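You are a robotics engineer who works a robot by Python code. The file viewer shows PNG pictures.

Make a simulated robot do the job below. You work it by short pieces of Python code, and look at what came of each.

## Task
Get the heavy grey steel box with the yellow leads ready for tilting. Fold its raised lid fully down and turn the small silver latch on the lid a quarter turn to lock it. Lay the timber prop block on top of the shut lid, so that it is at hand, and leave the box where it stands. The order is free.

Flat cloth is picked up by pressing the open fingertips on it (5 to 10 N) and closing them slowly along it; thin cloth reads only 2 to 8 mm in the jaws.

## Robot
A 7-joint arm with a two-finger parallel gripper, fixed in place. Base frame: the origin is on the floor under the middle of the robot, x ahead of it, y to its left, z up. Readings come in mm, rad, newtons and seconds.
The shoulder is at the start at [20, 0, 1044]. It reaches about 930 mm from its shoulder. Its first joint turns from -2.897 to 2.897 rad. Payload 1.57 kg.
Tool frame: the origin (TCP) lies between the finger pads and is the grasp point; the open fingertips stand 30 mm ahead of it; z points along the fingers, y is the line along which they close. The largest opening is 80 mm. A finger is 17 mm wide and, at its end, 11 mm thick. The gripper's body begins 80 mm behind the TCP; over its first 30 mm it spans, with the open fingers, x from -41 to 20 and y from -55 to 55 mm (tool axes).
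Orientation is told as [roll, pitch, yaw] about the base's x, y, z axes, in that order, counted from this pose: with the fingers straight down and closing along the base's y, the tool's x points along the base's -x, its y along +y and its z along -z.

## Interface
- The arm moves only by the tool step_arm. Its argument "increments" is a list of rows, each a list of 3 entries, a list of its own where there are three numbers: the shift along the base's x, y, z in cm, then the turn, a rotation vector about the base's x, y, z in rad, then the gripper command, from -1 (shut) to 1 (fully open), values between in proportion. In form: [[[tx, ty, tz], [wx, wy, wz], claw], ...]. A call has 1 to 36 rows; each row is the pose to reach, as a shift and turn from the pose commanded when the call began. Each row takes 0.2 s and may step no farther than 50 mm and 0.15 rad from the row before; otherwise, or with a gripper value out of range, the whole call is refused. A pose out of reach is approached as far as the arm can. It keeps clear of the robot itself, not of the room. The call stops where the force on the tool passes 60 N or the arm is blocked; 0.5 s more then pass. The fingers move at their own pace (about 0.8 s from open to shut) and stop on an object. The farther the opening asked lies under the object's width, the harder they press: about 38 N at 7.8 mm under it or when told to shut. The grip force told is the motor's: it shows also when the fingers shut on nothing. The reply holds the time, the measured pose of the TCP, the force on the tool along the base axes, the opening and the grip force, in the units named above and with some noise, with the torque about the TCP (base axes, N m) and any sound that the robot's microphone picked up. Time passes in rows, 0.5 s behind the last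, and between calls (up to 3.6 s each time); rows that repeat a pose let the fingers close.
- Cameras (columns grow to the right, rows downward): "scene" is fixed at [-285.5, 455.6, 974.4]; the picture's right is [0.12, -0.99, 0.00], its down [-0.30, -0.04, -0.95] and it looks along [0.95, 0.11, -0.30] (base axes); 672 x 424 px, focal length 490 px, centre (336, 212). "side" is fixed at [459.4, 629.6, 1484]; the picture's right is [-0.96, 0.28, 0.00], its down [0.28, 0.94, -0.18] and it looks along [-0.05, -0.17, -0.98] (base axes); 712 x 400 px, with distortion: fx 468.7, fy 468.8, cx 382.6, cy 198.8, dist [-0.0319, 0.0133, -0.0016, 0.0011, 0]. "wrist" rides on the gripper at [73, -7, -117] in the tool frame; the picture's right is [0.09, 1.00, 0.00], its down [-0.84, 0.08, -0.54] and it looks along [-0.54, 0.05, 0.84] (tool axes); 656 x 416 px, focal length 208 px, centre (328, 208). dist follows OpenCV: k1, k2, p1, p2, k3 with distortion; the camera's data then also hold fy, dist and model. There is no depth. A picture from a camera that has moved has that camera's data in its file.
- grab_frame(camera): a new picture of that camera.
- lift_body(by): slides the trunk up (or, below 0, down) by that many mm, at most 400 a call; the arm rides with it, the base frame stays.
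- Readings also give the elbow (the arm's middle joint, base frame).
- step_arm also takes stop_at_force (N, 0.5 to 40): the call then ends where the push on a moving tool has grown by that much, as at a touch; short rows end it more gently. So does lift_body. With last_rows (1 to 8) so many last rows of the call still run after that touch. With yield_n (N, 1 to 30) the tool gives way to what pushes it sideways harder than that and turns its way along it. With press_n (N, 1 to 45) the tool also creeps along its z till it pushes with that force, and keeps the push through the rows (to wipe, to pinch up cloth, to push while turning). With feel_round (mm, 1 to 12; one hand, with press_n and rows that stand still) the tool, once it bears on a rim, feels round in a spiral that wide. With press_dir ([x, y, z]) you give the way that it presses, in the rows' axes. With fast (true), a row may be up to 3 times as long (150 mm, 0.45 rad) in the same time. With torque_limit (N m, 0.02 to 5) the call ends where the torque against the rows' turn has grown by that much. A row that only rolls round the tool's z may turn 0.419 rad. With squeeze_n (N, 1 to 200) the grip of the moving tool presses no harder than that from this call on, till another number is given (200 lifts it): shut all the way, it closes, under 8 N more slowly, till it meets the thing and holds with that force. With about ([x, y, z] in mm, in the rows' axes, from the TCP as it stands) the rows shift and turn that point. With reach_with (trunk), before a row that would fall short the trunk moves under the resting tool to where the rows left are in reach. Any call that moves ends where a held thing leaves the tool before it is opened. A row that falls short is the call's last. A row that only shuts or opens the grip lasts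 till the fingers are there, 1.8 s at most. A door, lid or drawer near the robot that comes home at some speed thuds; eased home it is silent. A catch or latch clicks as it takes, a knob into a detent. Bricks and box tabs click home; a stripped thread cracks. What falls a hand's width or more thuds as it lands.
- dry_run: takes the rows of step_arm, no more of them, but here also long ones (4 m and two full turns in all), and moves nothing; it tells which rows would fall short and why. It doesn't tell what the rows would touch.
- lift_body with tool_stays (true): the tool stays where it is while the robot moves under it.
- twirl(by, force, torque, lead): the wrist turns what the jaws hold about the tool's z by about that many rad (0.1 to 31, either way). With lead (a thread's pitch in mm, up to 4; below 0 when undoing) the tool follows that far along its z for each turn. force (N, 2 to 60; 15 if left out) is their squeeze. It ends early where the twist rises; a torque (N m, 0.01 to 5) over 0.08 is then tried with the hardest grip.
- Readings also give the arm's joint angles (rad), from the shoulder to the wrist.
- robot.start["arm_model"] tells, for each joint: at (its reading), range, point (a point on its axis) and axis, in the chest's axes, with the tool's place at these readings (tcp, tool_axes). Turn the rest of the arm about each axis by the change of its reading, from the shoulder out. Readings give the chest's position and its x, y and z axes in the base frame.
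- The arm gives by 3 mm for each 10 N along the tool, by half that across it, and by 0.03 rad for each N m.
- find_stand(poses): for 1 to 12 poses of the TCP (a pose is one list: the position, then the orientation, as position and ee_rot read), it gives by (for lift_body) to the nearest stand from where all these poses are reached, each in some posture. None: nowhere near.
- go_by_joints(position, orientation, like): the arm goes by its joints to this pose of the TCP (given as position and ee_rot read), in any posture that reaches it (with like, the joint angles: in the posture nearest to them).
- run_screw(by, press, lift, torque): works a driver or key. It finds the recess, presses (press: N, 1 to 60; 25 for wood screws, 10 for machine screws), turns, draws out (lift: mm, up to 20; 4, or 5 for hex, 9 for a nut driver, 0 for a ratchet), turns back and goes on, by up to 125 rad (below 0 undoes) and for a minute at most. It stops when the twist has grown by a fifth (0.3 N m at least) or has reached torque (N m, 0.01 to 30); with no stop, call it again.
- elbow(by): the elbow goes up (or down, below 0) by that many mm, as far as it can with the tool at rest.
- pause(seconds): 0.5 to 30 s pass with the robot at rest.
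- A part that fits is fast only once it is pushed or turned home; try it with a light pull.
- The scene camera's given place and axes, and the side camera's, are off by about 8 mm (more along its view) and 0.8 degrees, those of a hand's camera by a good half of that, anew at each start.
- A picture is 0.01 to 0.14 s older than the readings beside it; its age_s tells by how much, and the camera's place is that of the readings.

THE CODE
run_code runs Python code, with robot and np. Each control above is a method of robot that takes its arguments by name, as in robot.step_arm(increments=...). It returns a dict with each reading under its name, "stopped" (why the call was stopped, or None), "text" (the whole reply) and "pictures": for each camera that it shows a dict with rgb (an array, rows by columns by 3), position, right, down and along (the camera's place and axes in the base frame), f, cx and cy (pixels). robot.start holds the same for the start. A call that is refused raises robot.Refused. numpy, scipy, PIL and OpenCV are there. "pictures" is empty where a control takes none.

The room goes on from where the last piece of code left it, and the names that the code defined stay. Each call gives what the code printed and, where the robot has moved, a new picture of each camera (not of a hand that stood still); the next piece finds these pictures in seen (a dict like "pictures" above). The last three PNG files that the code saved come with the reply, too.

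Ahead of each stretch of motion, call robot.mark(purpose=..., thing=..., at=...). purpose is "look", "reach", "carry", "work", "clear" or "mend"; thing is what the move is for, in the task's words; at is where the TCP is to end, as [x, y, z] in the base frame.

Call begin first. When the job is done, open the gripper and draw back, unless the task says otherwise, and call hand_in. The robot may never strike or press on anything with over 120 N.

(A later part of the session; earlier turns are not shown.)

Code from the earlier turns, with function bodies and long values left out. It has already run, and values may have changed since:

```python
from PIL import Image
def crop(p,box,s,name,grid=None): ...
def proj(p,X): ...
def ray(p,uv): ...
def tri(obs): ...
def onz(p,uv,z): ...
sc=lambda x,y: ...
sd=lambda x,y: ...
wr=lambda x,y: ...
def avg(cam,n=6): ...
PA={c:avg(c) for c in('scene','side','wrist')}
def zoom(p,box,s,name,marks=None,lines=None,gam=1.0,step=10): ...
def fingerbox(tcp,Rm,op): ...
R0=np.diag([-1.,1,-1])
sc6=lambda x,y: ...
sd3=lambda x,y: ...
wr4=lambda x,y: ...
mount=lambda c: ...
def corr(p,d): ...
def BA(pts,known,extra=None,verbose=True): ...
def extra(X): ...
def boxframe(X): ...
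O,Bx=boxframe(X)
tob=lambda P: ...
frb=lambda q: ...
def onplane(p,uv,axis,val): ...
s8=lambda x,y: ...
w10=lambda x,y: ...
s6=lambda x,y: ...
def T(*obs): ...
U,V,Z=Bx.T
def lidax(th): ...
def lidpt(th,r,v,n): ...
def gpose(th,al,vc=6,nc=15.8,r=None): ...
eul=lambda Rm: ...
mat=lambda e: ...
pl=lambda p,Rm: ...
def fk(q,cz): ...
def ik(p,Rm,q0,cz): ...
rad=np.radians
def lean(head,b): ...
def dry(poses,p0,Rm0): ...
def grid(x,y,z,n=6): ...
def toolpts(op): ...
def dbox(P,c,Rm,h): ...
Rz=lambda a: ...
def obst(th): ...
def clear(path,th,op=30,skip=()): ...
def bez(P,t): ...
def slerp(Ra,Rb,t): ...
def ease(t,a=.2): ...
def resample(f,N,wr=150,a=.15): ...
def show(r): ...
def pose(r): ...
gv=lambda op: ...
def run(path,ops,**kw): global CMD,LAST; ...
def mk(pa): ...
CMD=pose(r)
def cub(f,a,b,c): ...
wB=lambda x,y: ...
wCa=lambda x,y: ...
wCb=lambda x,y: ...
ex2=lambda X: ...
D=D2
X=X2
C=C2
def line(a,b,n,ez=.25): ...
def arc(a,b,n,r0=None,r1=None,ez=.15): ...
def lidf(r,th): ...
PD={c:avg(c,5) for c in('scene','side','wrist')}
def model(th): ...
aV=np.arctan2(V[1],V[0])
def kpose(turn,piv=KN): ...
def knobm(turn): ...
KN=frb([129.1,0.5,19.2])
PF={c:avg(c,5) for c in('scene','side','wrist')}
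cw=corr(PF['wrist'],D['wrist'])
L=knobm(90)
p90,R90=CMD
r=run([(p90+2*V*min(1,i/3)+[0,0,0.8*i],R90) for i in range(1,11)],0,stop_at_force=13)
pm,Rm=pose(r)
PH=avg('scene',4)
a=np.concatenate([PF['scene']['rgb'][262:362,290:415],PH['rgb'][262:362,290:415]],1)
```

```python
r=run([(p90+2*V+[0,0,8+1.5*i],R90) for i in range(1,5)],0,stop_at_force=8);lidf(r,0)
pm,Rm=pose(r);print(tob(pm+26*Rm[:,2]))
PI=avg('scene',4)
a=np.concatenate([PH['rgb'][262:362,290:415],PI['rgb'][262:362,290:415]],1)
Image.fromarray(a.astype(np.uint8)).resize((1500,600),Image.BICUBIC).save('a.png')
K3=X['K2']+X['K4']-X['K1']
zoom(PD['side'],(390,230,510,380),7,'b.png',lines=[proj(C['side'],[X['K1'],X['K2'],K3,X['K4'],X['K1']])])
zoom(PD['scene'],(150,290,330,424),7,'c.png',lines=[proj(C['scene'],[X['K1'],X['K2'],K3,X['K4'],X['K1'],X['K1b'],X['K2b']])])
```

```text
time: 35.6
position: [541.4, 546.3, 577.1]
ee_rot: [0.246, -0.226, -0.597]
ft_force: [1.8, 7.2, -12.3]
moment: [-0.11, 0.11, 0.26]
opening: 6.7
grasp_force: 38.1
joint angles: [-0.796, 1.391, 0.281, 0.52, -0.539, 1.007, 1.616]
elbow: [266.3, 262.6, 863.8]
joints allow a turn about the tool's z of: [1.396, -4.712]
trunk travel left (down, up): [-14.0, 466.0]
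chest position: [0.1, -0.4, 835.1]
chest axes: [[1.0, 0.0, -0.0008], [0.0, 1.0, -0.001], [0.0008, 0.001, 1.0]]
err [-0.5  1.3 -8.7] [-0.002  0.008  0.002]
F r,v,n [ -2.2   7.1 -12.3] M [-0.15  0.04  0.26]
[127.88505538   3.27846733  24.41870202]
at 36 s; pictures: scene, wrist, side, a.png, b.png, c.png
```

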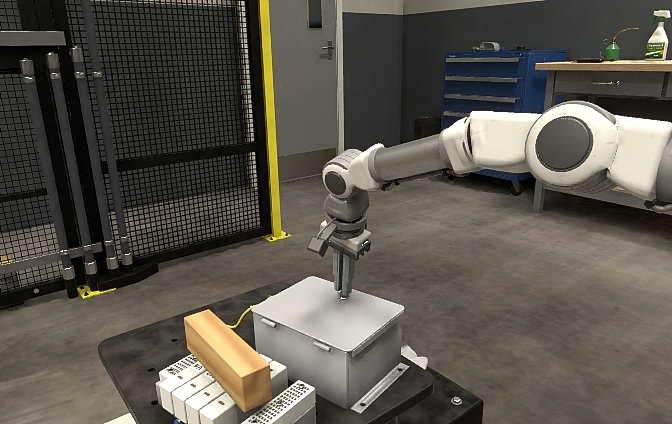

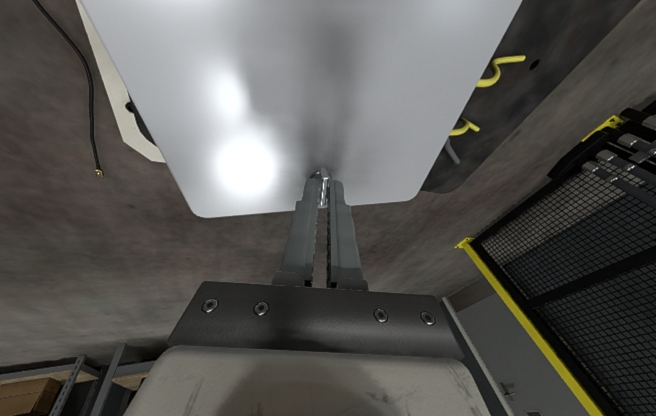

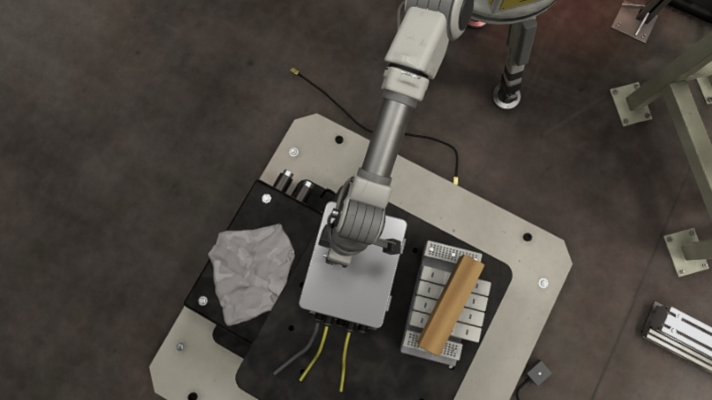

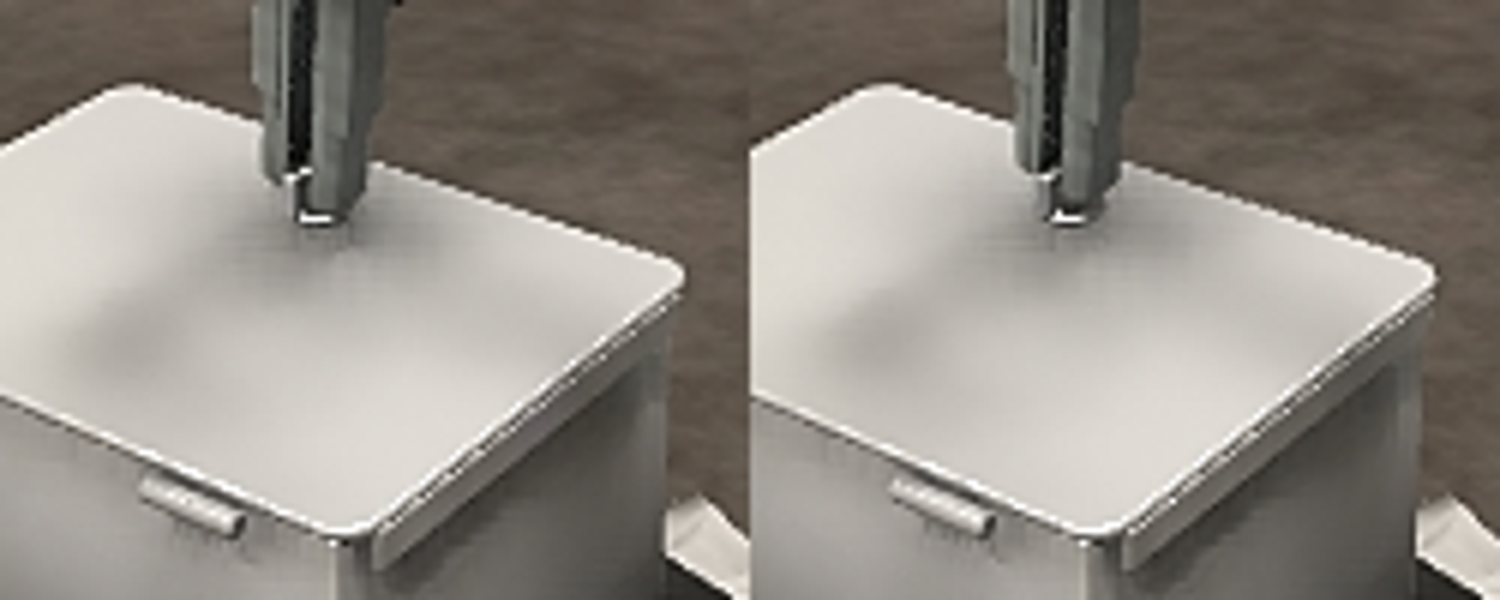

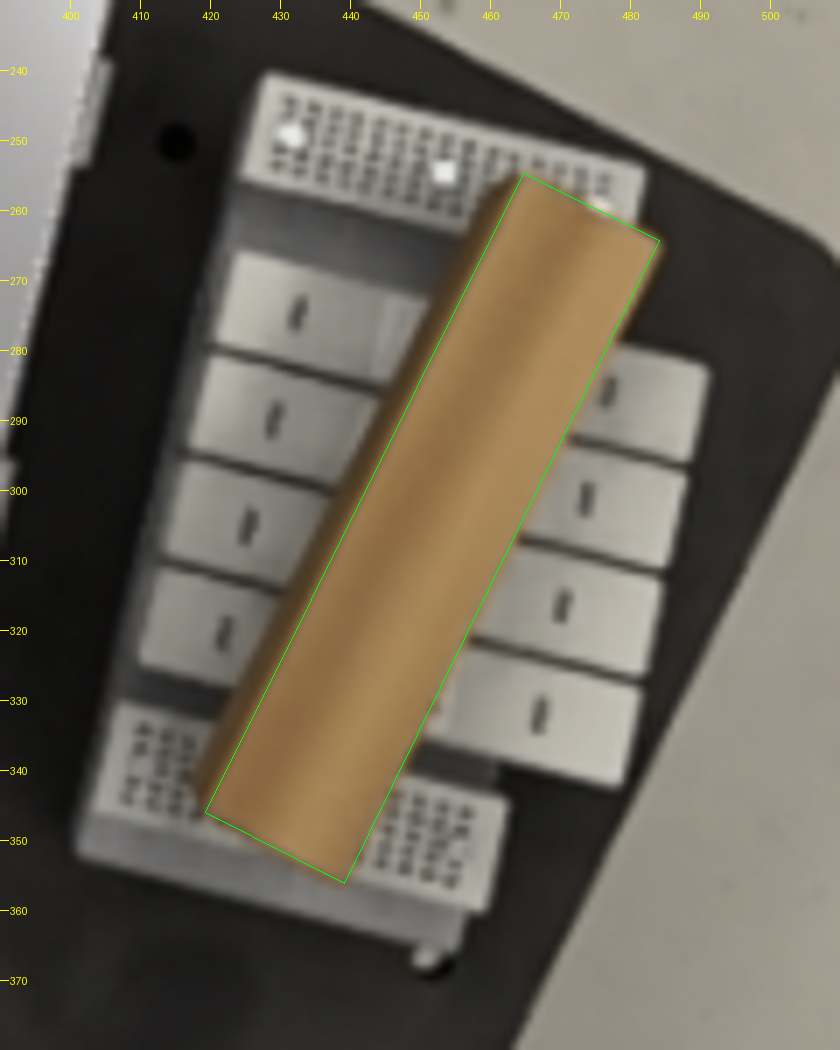

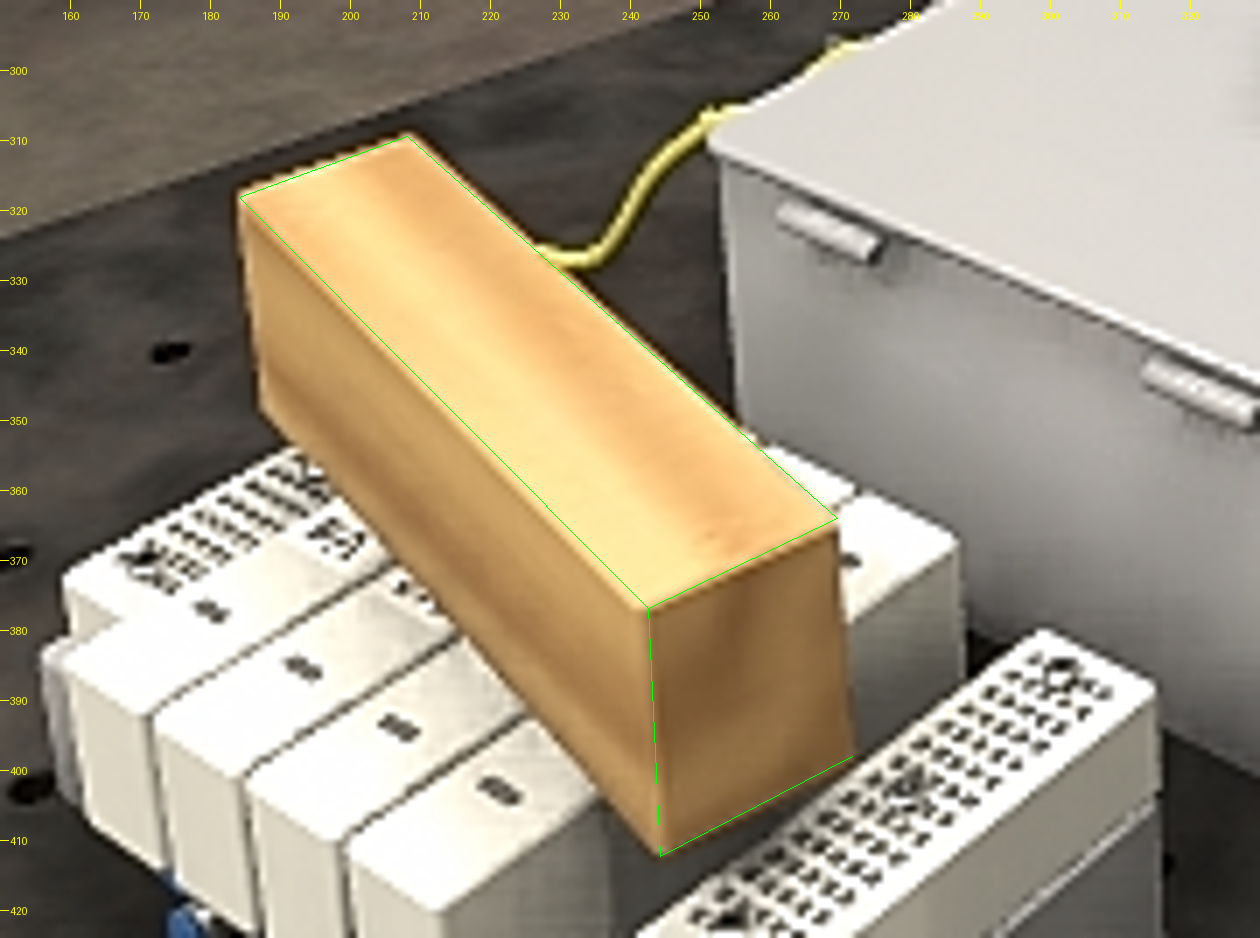

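```python
bc=(X['K2']+X['K4'])/2;ax=X['K4']-X['K1'];hb=np.arctan2(ax[1],ax[0]);ax=np.array([np.cos(hb),np.sin(hb),0])
Rb=lean(hb,rad(32));pb=bc-5*ax-[0,0,10];print(bc,np.degrees(hb),pb)
ps=p90+3*V+[0,0,7]
n=22
poss=[p for p,_ in resample(lambda t:(bez([ps,ps+[-4,-6,75],ps+[-60,20,70],pb+[10,-30,105],pb-85*Rb[:,2]+[10,10,10],pb-40*Rb[:,2]+[5,5,5],pb],t),R0),n,a=.2)]
path=[(p,slerp(R90,Rb,ease(np.clip((i-2)/14,0,1),.2))) for i,p in enumerate(poss)]
ops=[min(68,28+5*i) for i in range(n)]
for i,(p,Rm) in enumerate(path):print(i,p.round(),np.linalg.norm(p-225*Rm[:,2]-[20,0,835]).round(),{k:v[0] for k,v in clear([(p,Rm)],0,ops[i]).items()})
print(dry([(ps,R90)]+path,*CMD)['text'])
okc=min(clear([q_],0,o).get(('fing','block'),(99,))[0] for q_,o in zip(path,ops));print(okc)
assert okc>=10 and dry([(ps,R90)]+path,*CMD)['text'].startswith('every row')
robot.mark(purpose='clear',thing='silver latch on the lid',at=[float(a) for a in ps])
r=run([(ps,R90)]*2,[0,26])
robot.mark(purpose='reach',thing='timber prop block',at=[float(a) for a in pb])
r=run(path,ops)
```

```text
[346.82008949 703.12056617 565.54549783] 45.16142598285438 [343.29453067 699.57508525 555.54549783]
0 [542. 546. 581.] 694.0 {('fing', 'box'): 16, ('fing', 'lid'): 8}
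1 [542. 545. 588.] 693.0 {('fing', 'box'): 22, ('fing', 'lid'): 14}
2 [539. 545. 599.] 691.0 {('fing', 'box'): 32, ('fing', 'lid'): 24}
3 [533. 547. 613.] 687.0 {('fing', 'box'): 46, ('fing', 'lid'): 38}
4 [520. 554. 626.] 680.0 {}
5 [504. 562. 634.] 672.0 {}
6 [488. 572. 640.] 664.0 {}
7 [472. 583. 643.] 657.0 {}
8 [455. 593. 645.] 651.0 {}
9 [439. 604. 646.] 645.0 {}
10 [422. 616. 646.] 641.0 {}
11 [406. 627. 644.] 638.0 {}
12 [390. 638. 642.] 635.0 {}
13 [375. 650. 638.] 634.0 {('fing', 'block'): 45}
14 [360. 661. 632.] 634.0 {('fing', 'block'): 38}
15 [347. 673. 622.] 637.0 {('fing', 'block'): 28}
16 [339. 683. 607.] 643.0 {('fing', 'block'): 14}
17 [337. 690. 589.] 651.0 {('fing', 'block'): 12}
18 [339. 695. 575.] 657.0 {('fing', 'block'): 12, ('fing', 'plc'): 41}
19 [341. 697. 564.] 662.0 {('fing', 'block'): 12, ('fing', 'plc'): 30}
20 [343. 699. 558.] 665.0 {('fing', 'block'): 12, ('fing', 'plc'): 24}
21 [343. 700. 556.] 666.0 {('fing', 'block'): 12, ('fing', 'plc'): 21, ('body', 'block'): 48, ('cam', 'block'): 49}
every row is in reach
12
time: 36.5
position: [541.3, 546.2, 579.3]
ee_rot: [0.249, -0.232, -0.598]
ft_force: [0.4, 0.9, 0.9]
moment: [-0.01, -0.02, 0.03]
opening: 25.6
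grasp_force: 0.0
joint angles: [-0.801, 1.398, 0.278, 0.504, -0.541, 1.009, 1.616]
elbow: [266.3, 266.4, 865.6]
joints allow a turn about the tool's z of: [1.396, -4.712]
trunk travel left (down, up): [-14.0, 466.0]
chest position: [-0.3, -0.9, 835.2]
chest axes: [[1.0, 0.0, 0.0], [0.0, 1.0, 0.0], [0.0, 0.0, 1.0]]
err [-1.1  0.4  0.5] [-0.003  0.001  0.001]
time: 41.2
position: [343.8, 701.1, 555.7]
ee_rot: [-0.002, -0.557, 0.787]
ft_force: [0.0, 0.2, 0.2]
moment: [-0.02, 0.0, -0.02]
opening: 67.6
grasp_force: 0.1
joint angles: [-1.066, 1.316, 0.342, 0.845, -0.909, 0.618, 0.942]
elbow: [184.9, 315.8, 894.2]
joints allow a turn about the tool's z of: [2.793, -4.014]
trunk travel left (down, up): [-14.0, 466.0]
chest position: [0.9, 1.2, 834.0]
chest axes: [[1.0, 0.0, 0.0], [0.0, 1.0, 0.0], [0.0, 0.0, 1.0]]
err [0.5 1.5 0.2] [-0.002 -0.    -0.002]
at 41 s; pictures: scene, wrist, side
```

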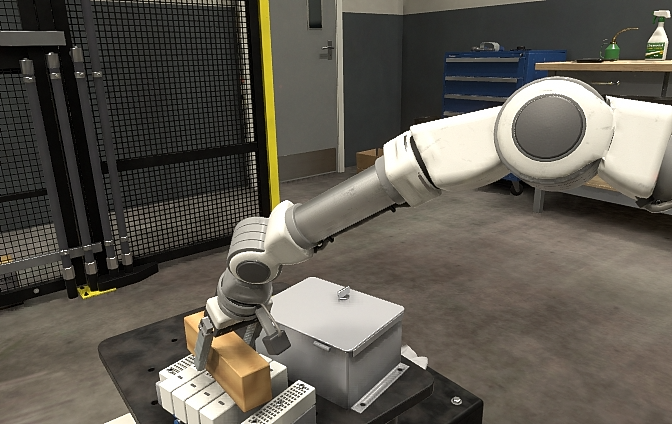

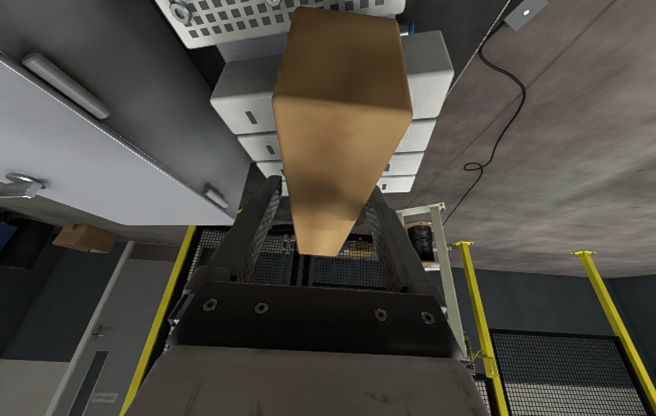

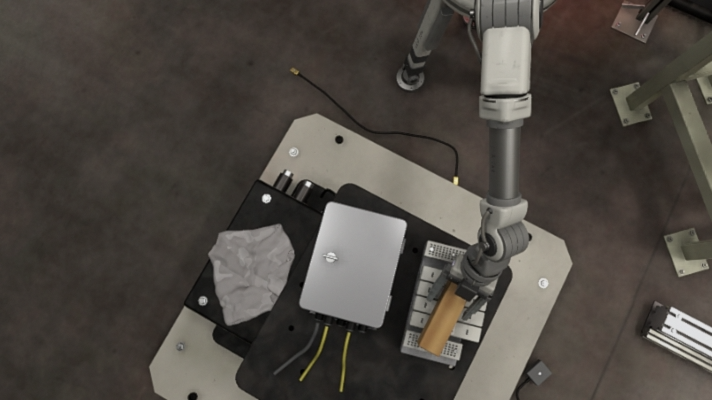

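```python
PJ={c:avg(c,5) for c in('scene','side','wrist')}
cw=corr(PJ['wrist'],D['wrist']);pm,Rm=pose(LAST)
cs=[onz(cw,uv,565.4) for uv in[(272.5,95),(412.5,111),(337,256.5),(299,253)]]
side_=np.cross(Z,ax)
print([((c-pm)@ax).round(1) for c in cs],[((c-pm)@side_).round(1) for c in cs])
zoom(PJ['wrist'],(200,0,460,300),4,'a.png',lines=[proj(cw,[X['K1'],X['K2'],K3,X['K4'],X['K1'],X['K1b'],X['K2b']])],gam=.7)
zoom(PJ['side'],(305,235,355,280),20,'b.png',lines=[proj(C['side'],knobm(90)[1])],step=5)
zoom(PJ['scene'],(320,270,370,310),22,'c.png',lines=[proj(C['scene'],knobm(90)[1])],gam=.8,step=5)
```

```text
[np.float64(-95.4), np.float64(-95.2), np.float64(105.3), np.float64(101.4)] [np.float64(-20.0), np.float64(20.9), np.float64(22.6), np.float64(-21.5)]
at 41 s; pictures: a.png, b.png, c.png
```

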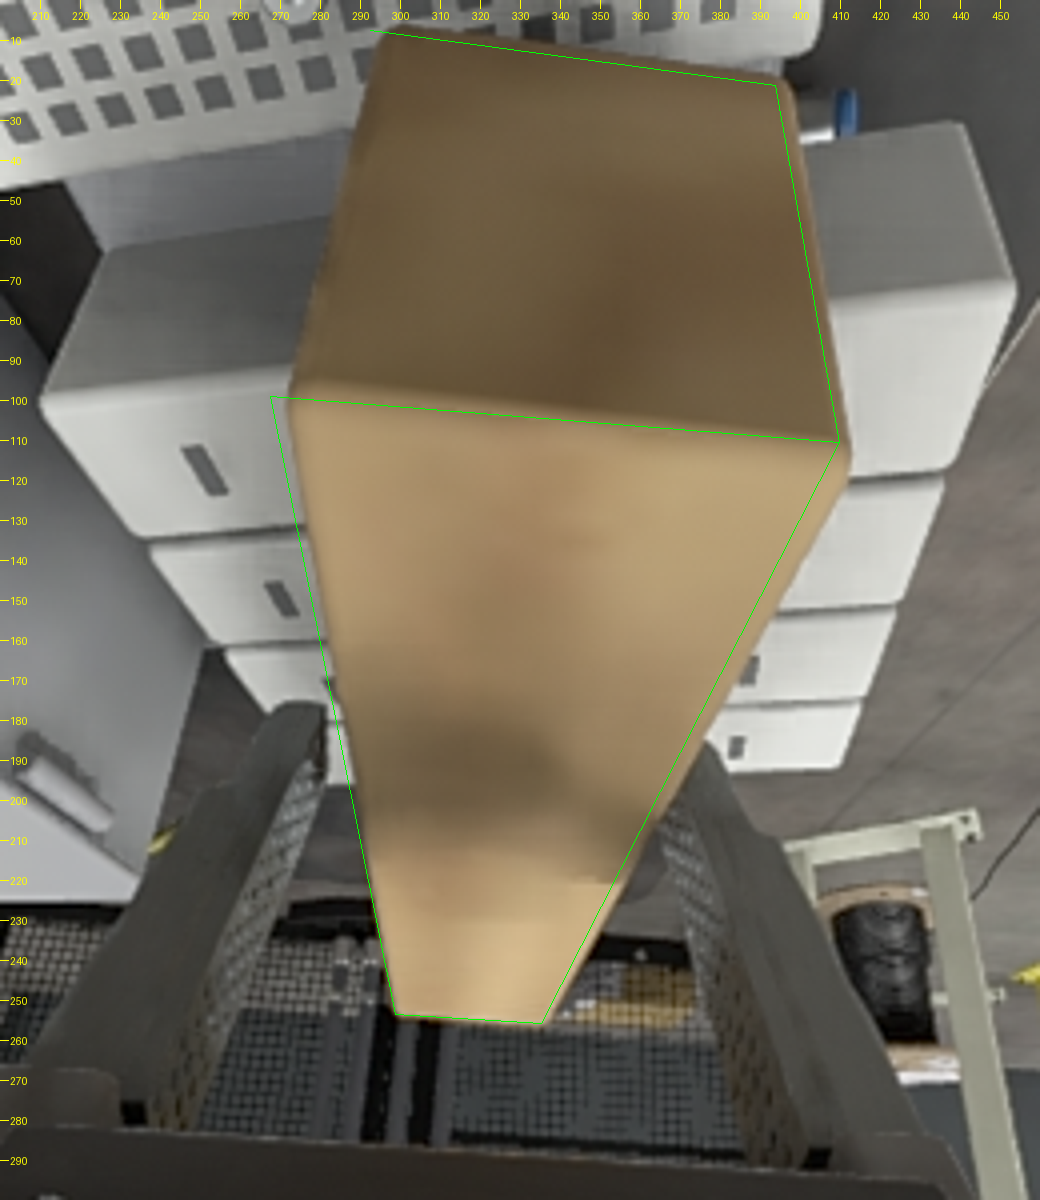

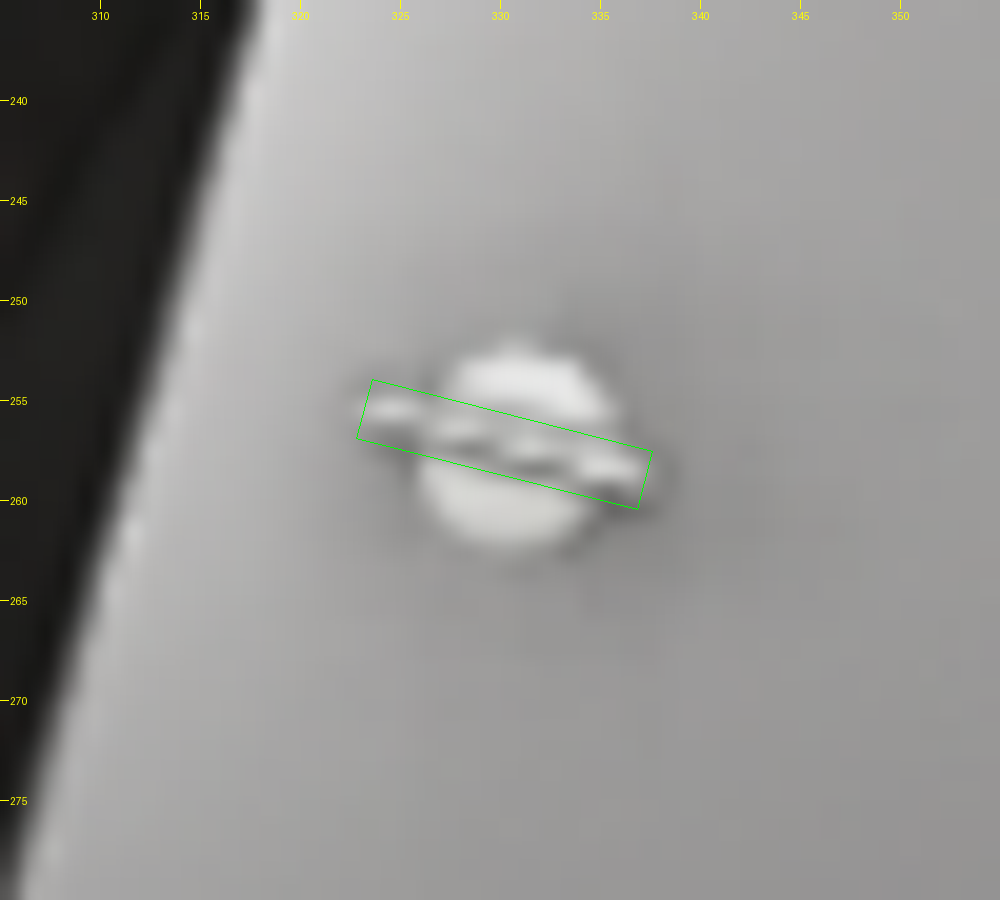

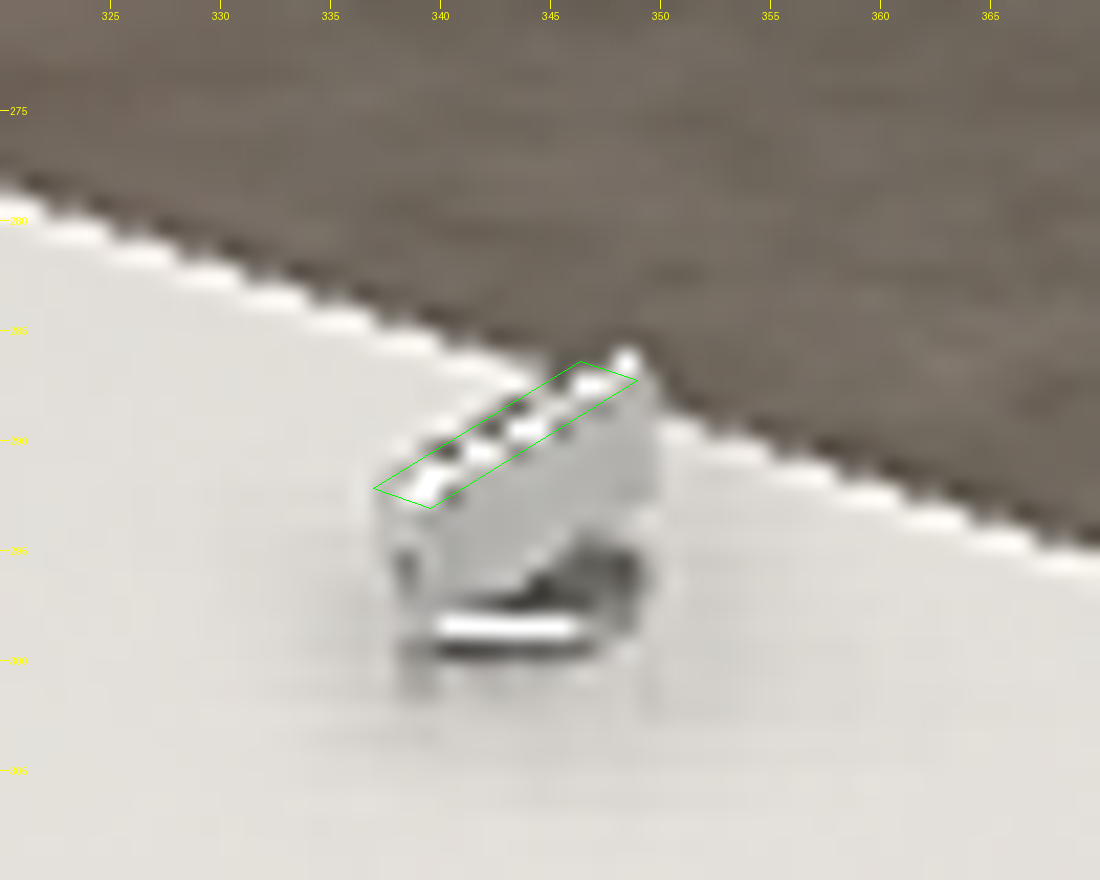

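```python
r=run([(pb+1.0*side_,Rb)]*2,0)
assert 35<r['opening']<46
Rp=lean(aV,rad(32));pp=frb([65,-5,0]);pp[2]=580.5
robot.mark(purpose='carry',thing='timber prop block',at=[float(a) for a in pp])
s0=CMD[0];e0=pp+[0,0,8];n=18
poss=[p for p,_ in resample(lambda t:(bez([s0,s0+[0,0,60],s0+[10,-10,75],e0+[-10,10,35],e0+[0,0,30],e0],t),R0),n,a=.25)]
path=[(p,slerp(Rb,Rp,ease(np.clip((i-3)/11,0,1),.3))) for i,p in enumerate(poss)]
BP=(grid((-99,99),(-21,21),(-58,0),9)@Rz(hb).T+bc-s0)@Rb
print([round(dbox(BP@Rm.T+p,frb([80,0,-52]),Bx,np.array([90,112,57]))) for p,Rm in path])
assert dry(path,*CMD)['text'].startswith('every row')
r=run(path,0)
```

```text
time: 42.5
position: [342.6, 700.5, 554.7]
ee_rot: [-0.004, -0.555, 0.787]
ft_force: [0.2, 0.5, -0.6]
moment: [-0.03, 0.0, -0.02]
opening: 44.6
grasp_force: 37.6
joint angles: [-1.068, 1.316, 0.342, 0.843, -0.909, 0.62, 0.942]
elbow: [184.9, 315.8, 894.2]
joints allow a turn about the tool's z of: [2.793, -4.014]
trunk travel left (down, up): [-14.0, 466.0]
chest position: [0.9, 1.3, 834.0]
chest axes: [[1.0, 0.0, -0.0001], [0.0, 1.0, -0.0002], [0.0001, 0.0002, 1.0]]
err [ 0.   0.2 -0.8] [-0.005  0.    -0.003]
[72, 72, 71, 68, 60, 51, 44, 39, 39, 39, 39, 38, 35, 31, 24, 16, 9, 7]
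time: 46.7
position: [491.9, 573.2, 589.9]
ee_rot: [-0.005, -0.557, 1.032]
ft_force: [-0.8, 0.5, -3.5]
moment: [-0.01, 0.04, -0.01]
opening: 44.6
grasp_force: 38.1
joint angles: [-0.559, 1.19, 0.593, 1.134, -0.88, 0.461, 0.34]
elbow: [302.7, 199.0, 940.4]
joints allow a turn about the tool's z of: [3.84, -3.491]
trunk travel left (down, up): [-14.0, 466.0]
chest position: [0.8, -0.2, 834.2]
chest axes: [[1.0, 0.0, -0.0002], [0.0, 1.0, -0.0002], [0.0002, 0.0002, 1.0]]
err [ 0.4 -0.5  1.4] [-0.003 -0.003 -0.   ]
at 47 s; pictures: scene, wrist, side
```

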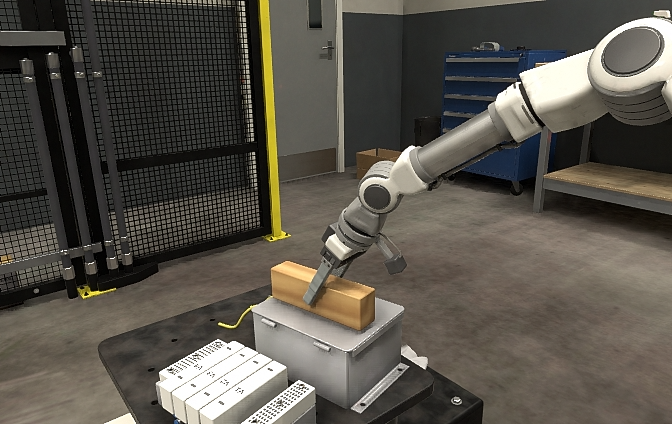

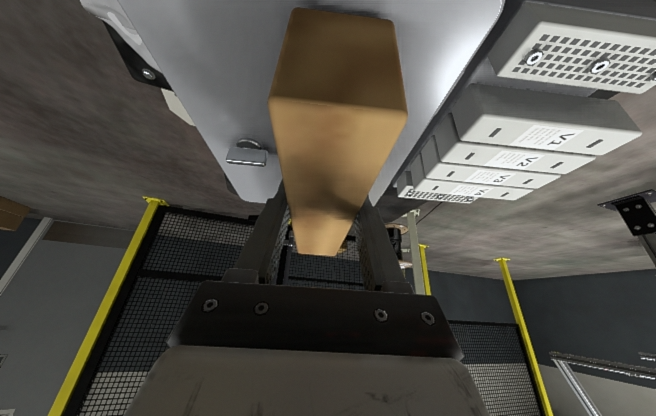

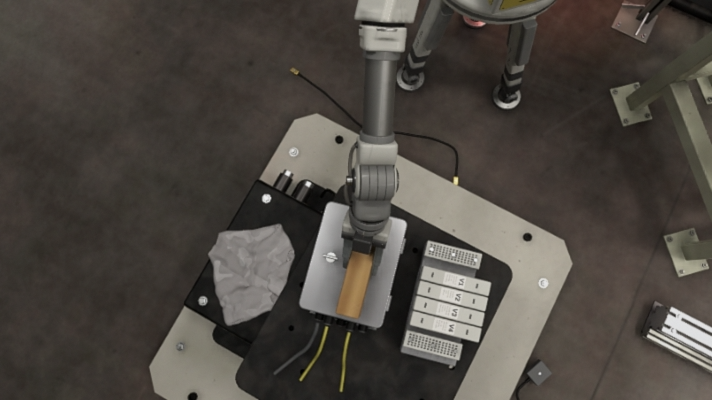

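```python
s1=CMD[0]
r=run([(s1-[0,0,d],Rp) for d in(2,4,5.5,7,8.5,10,11.5,13,14.5,16,17.5)],0,stop_at_force=4.5)
if r['ft_force'][2]>-1:
    s2,Rs=CMD;e2=s2-120*Rs[:,2]+[0,0,30]
    robot.mark(purpose='clear',thing='timber prop block',at=[float(a) for a in e2])
    r=run([(s2,Rs)]+line((s2,Rs),(e2,Rs),9,.3),60)
```

```text
time: 48.2
position: [490.2, 574.5, 583.2]
ee_rot: [-0.005, -0.557, 1.032]
ft_force: [-0.3, 0.2, -3.0]
moment: [0.0, 0.01, -0.03]
opening: 44.6
grasp_force: 37.6
joint angles: [-0.564, 1.201, 0.586, 1.129, -0.881, 0.452, 0.342]
elbow: [304.8, 202.0, 936.5]
joints allow a turn about the tool's z of: [3.84, -3.491]
trunk travel left (down, up): [-15.0, 465.0]
chest position: [0.8, -0.2, 834.2]
chest axes: [[1.0, 0.0, -0.0001], [0.0, 1.0, -0.0002], [0.0001, 0.0002, 1.0]]
stopped in row 5: the force on the tool changed by as much as was asked; the commanded pose now lies on the row's line, as far along as the tool got
err [-1.3  0.8 12.2] [-0.003 -0.003 -0.   ]
at 48 s; pictures: scene, wrist, side
```

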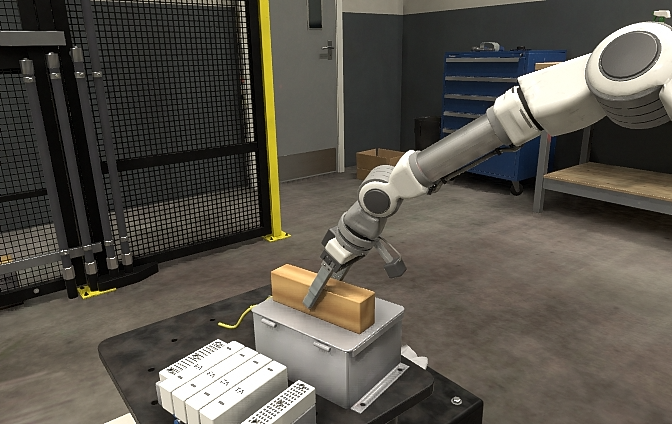

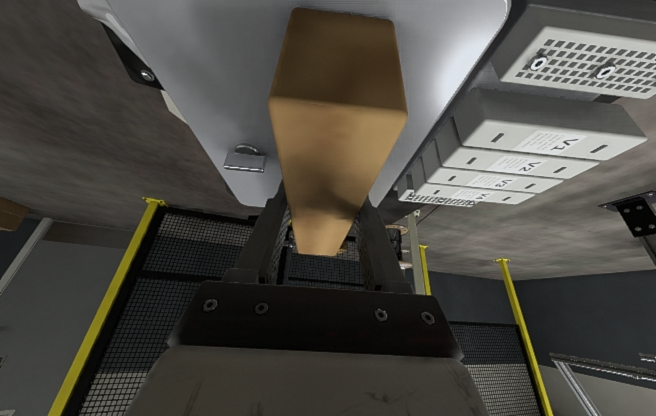

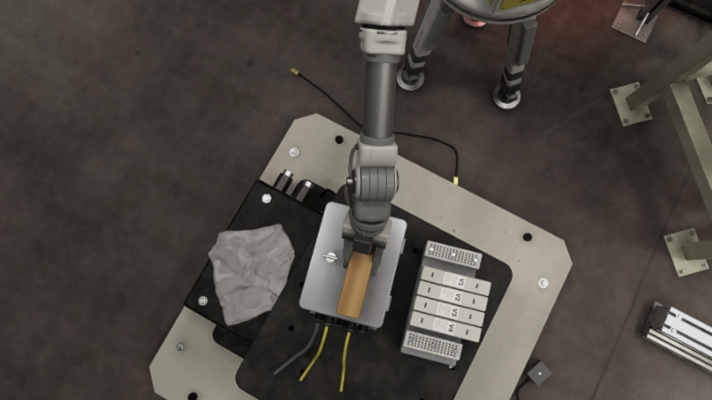

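```python
s1,Rs=CMD
robot.mark(purpose='carry',thing='timber prop block',at=[float(a) for a in s1-[0,0,3]])
r=run([(s1-[0,0,d],Rs) for d in(1.5,3)],0)
if r['ft_force'][2]>-1.2:
    s2=CMD[0]+[0,0,1];e2=s2-120*Rs[:,2]+[0,0,30]
    robot.mark(purpose='clear',thing='timber prop block',at=[float(a) for a in e2])
    r=run([CMD]+line((s2,Rs),(e2,Rs),9,.3),60)
```

```text
time: 48.8
position: [490.4, 574.7, 583.1]
ee_rot: [-0.005, -0.559, 1.032]
ft_force: [1.9, 0.5, 2.0]
moment: [-0.37, 0.27, 0.05]
opening: 44.6
grasp_force: 38.1
joint angles: [-0.564, 1.203, 0.585, 1.127, -0.881, 0.449, 0.344]
elbow: [304.8, 202.0, 936.5]
joints allow a turn about the tool's z of: [3.84, -3.491]
trunk travel left (down, up): [-15.0, 465.0]
chest position: [0.6, -0.4, 834.3]
chest axes: [[1.0, 0.0, 0.0001], [0.0, 1.0, 0.0002], [-0.0001, -0.0002, 1.0]]
err [0.2 0.2 2.9] [ 0.002 -0.001  0.   ]
time: 52.2
position: [457.6, 520.6, 712.5]
ee_rot: [-0.003, -0.559, 1.032]
ft_force: [0.2, -0.1, -0.1]
moment: [0.0, 0.0, 0.02]
opening: 59.6
grasp_force: 0.0
joint angles: [-0.422, 0.843, 0.663, 1.464, -0.782, 0.49, 0.351]
elbow: [273.9, 136.0, 1053.6]
joints allow a turn about the tool's z of: [4.014, -3.491]
trunk travel left (down, up): [-15.0, 465.0]
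chest position: [0.7, -0.3, 834.2]
chest axes: [[1.0, 0.0, 0.0], [0.0, 1.0, 0.0], [0.0, 0.0, 1.0]]
err [ 0.5  0.2 -0.6] [0.003 0.    0.001]
at 52 s; pictures: scene, wrist, side
```

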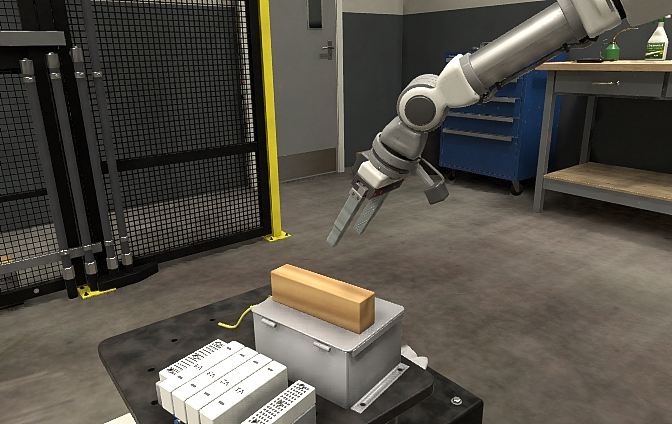

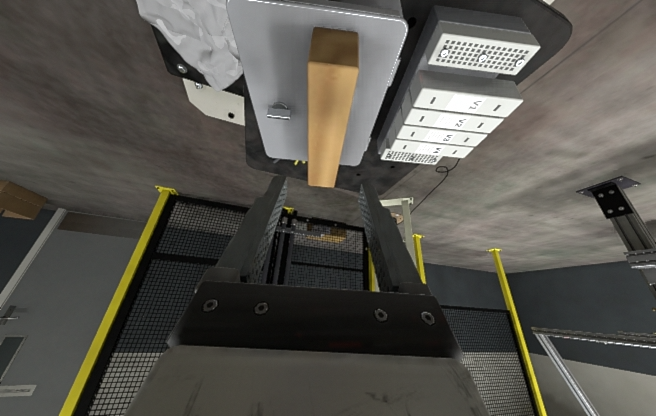

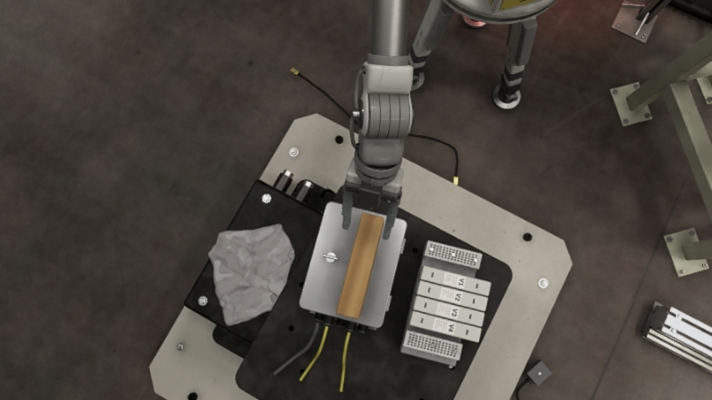

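```python
PZ={c:avg(c,4) for c in('scene','side','wrist')}
zoom(PZ['side'],(280,185,440,345),7,'a.png',lines=[proj(C['side'],knobm(90)[1])])
m=dict(PZ['scene']);m['rgb']=.5*PZ['scene']['rgb']+.5*PA['scene']['rgb']
zoom(m,(140,230,480,424),4,'b.png')
zoom(PZ['wrist'],(210,0,430,200),5,'c.png')
```

```text
at 52 s; pictures: a.png, b.png, c.png
```

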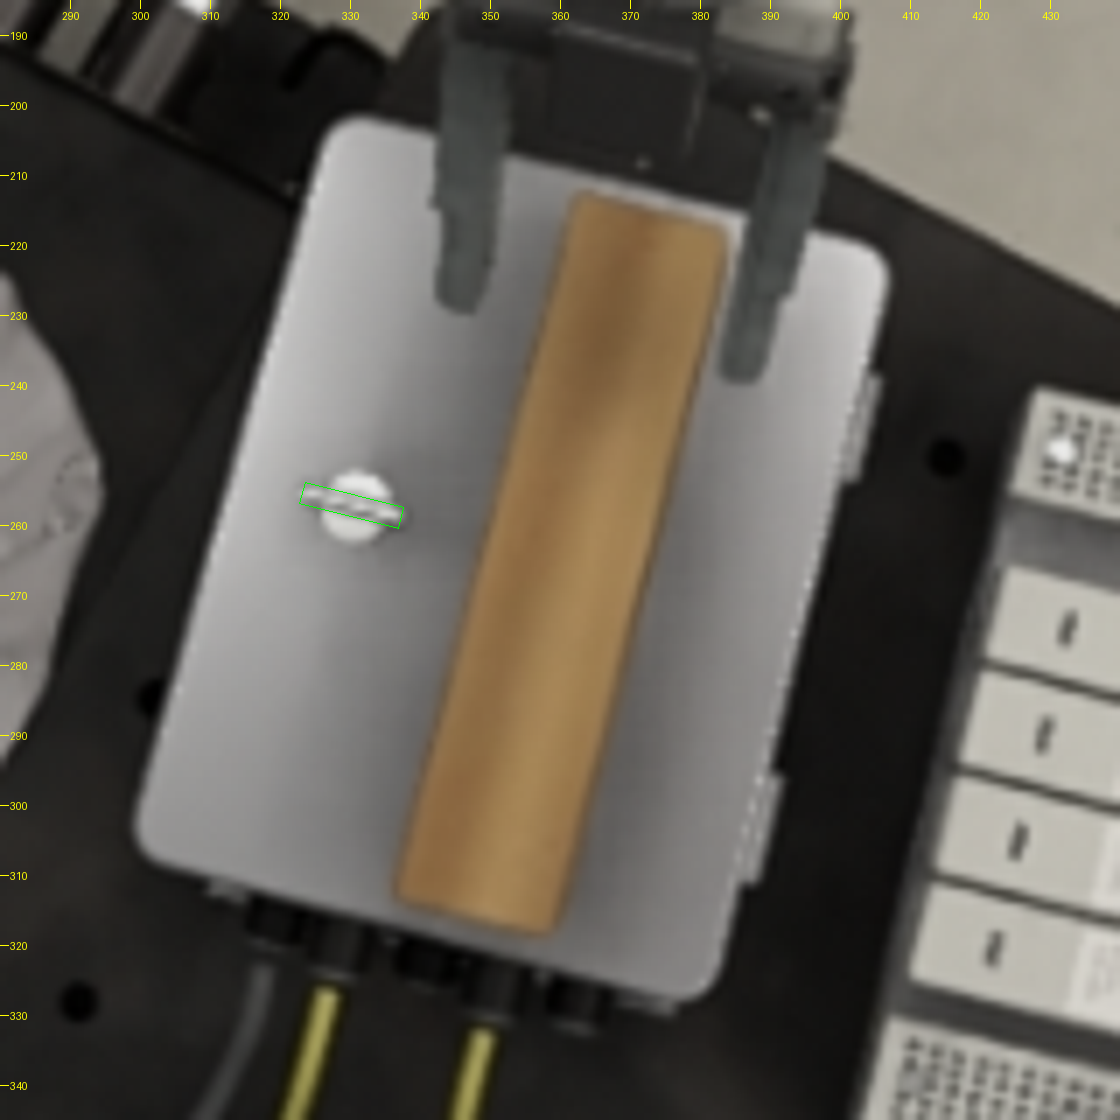

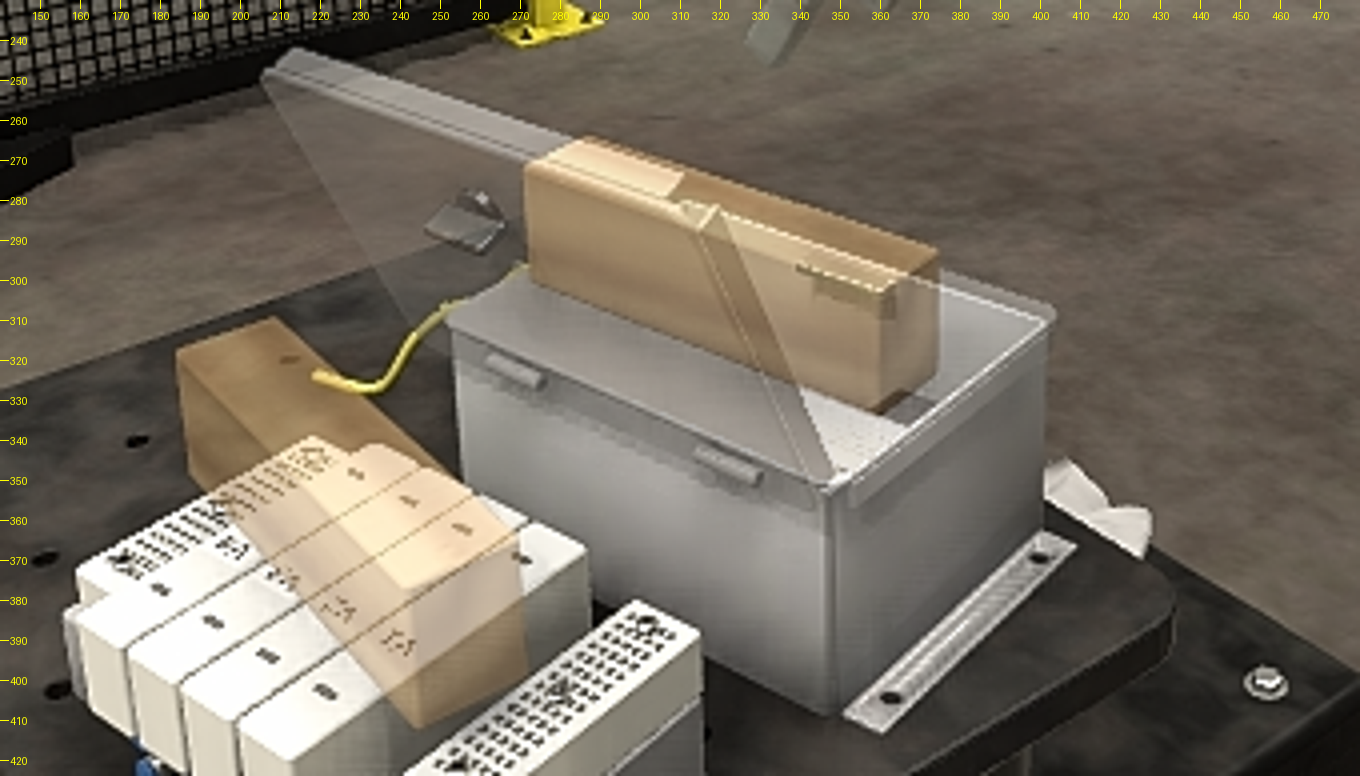

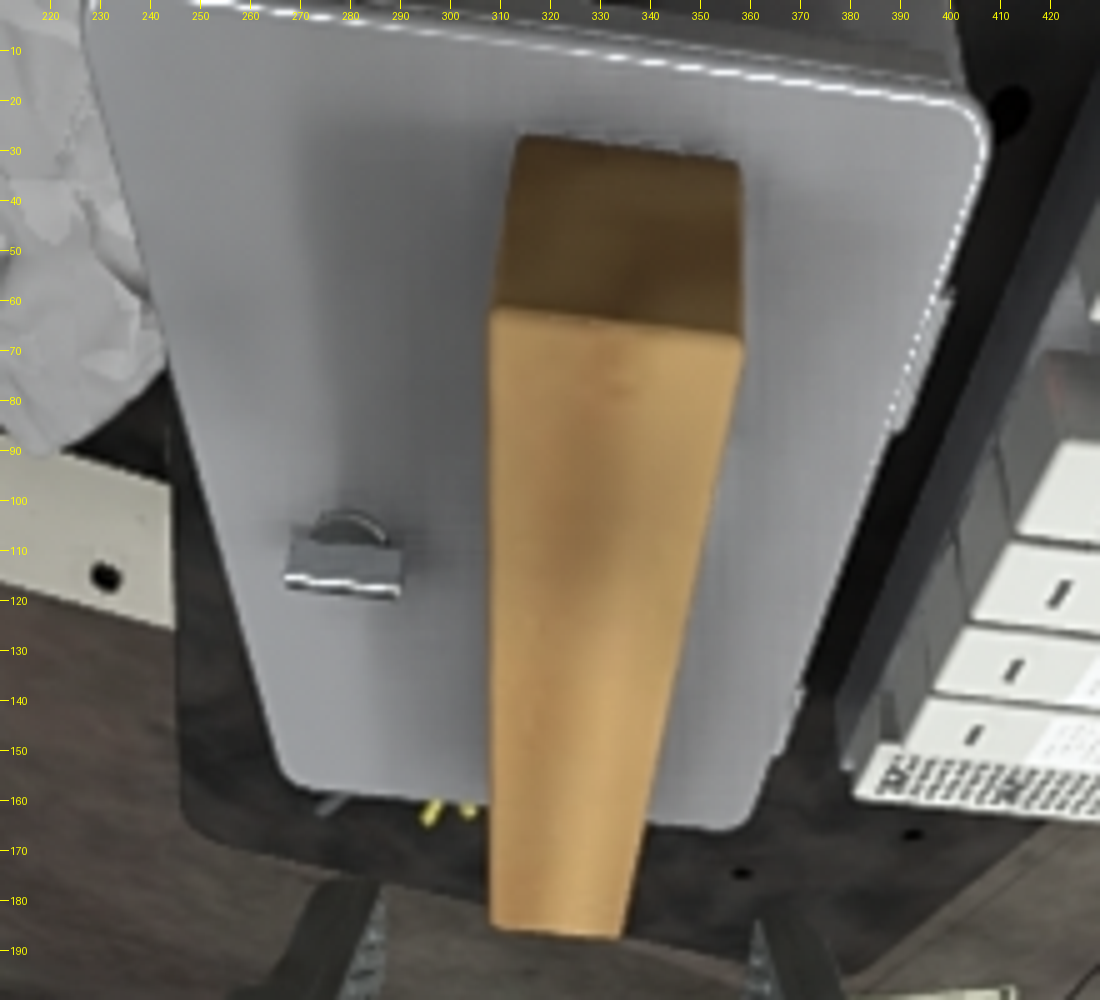

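Request:
hand_in()

```text
Handed in.
```

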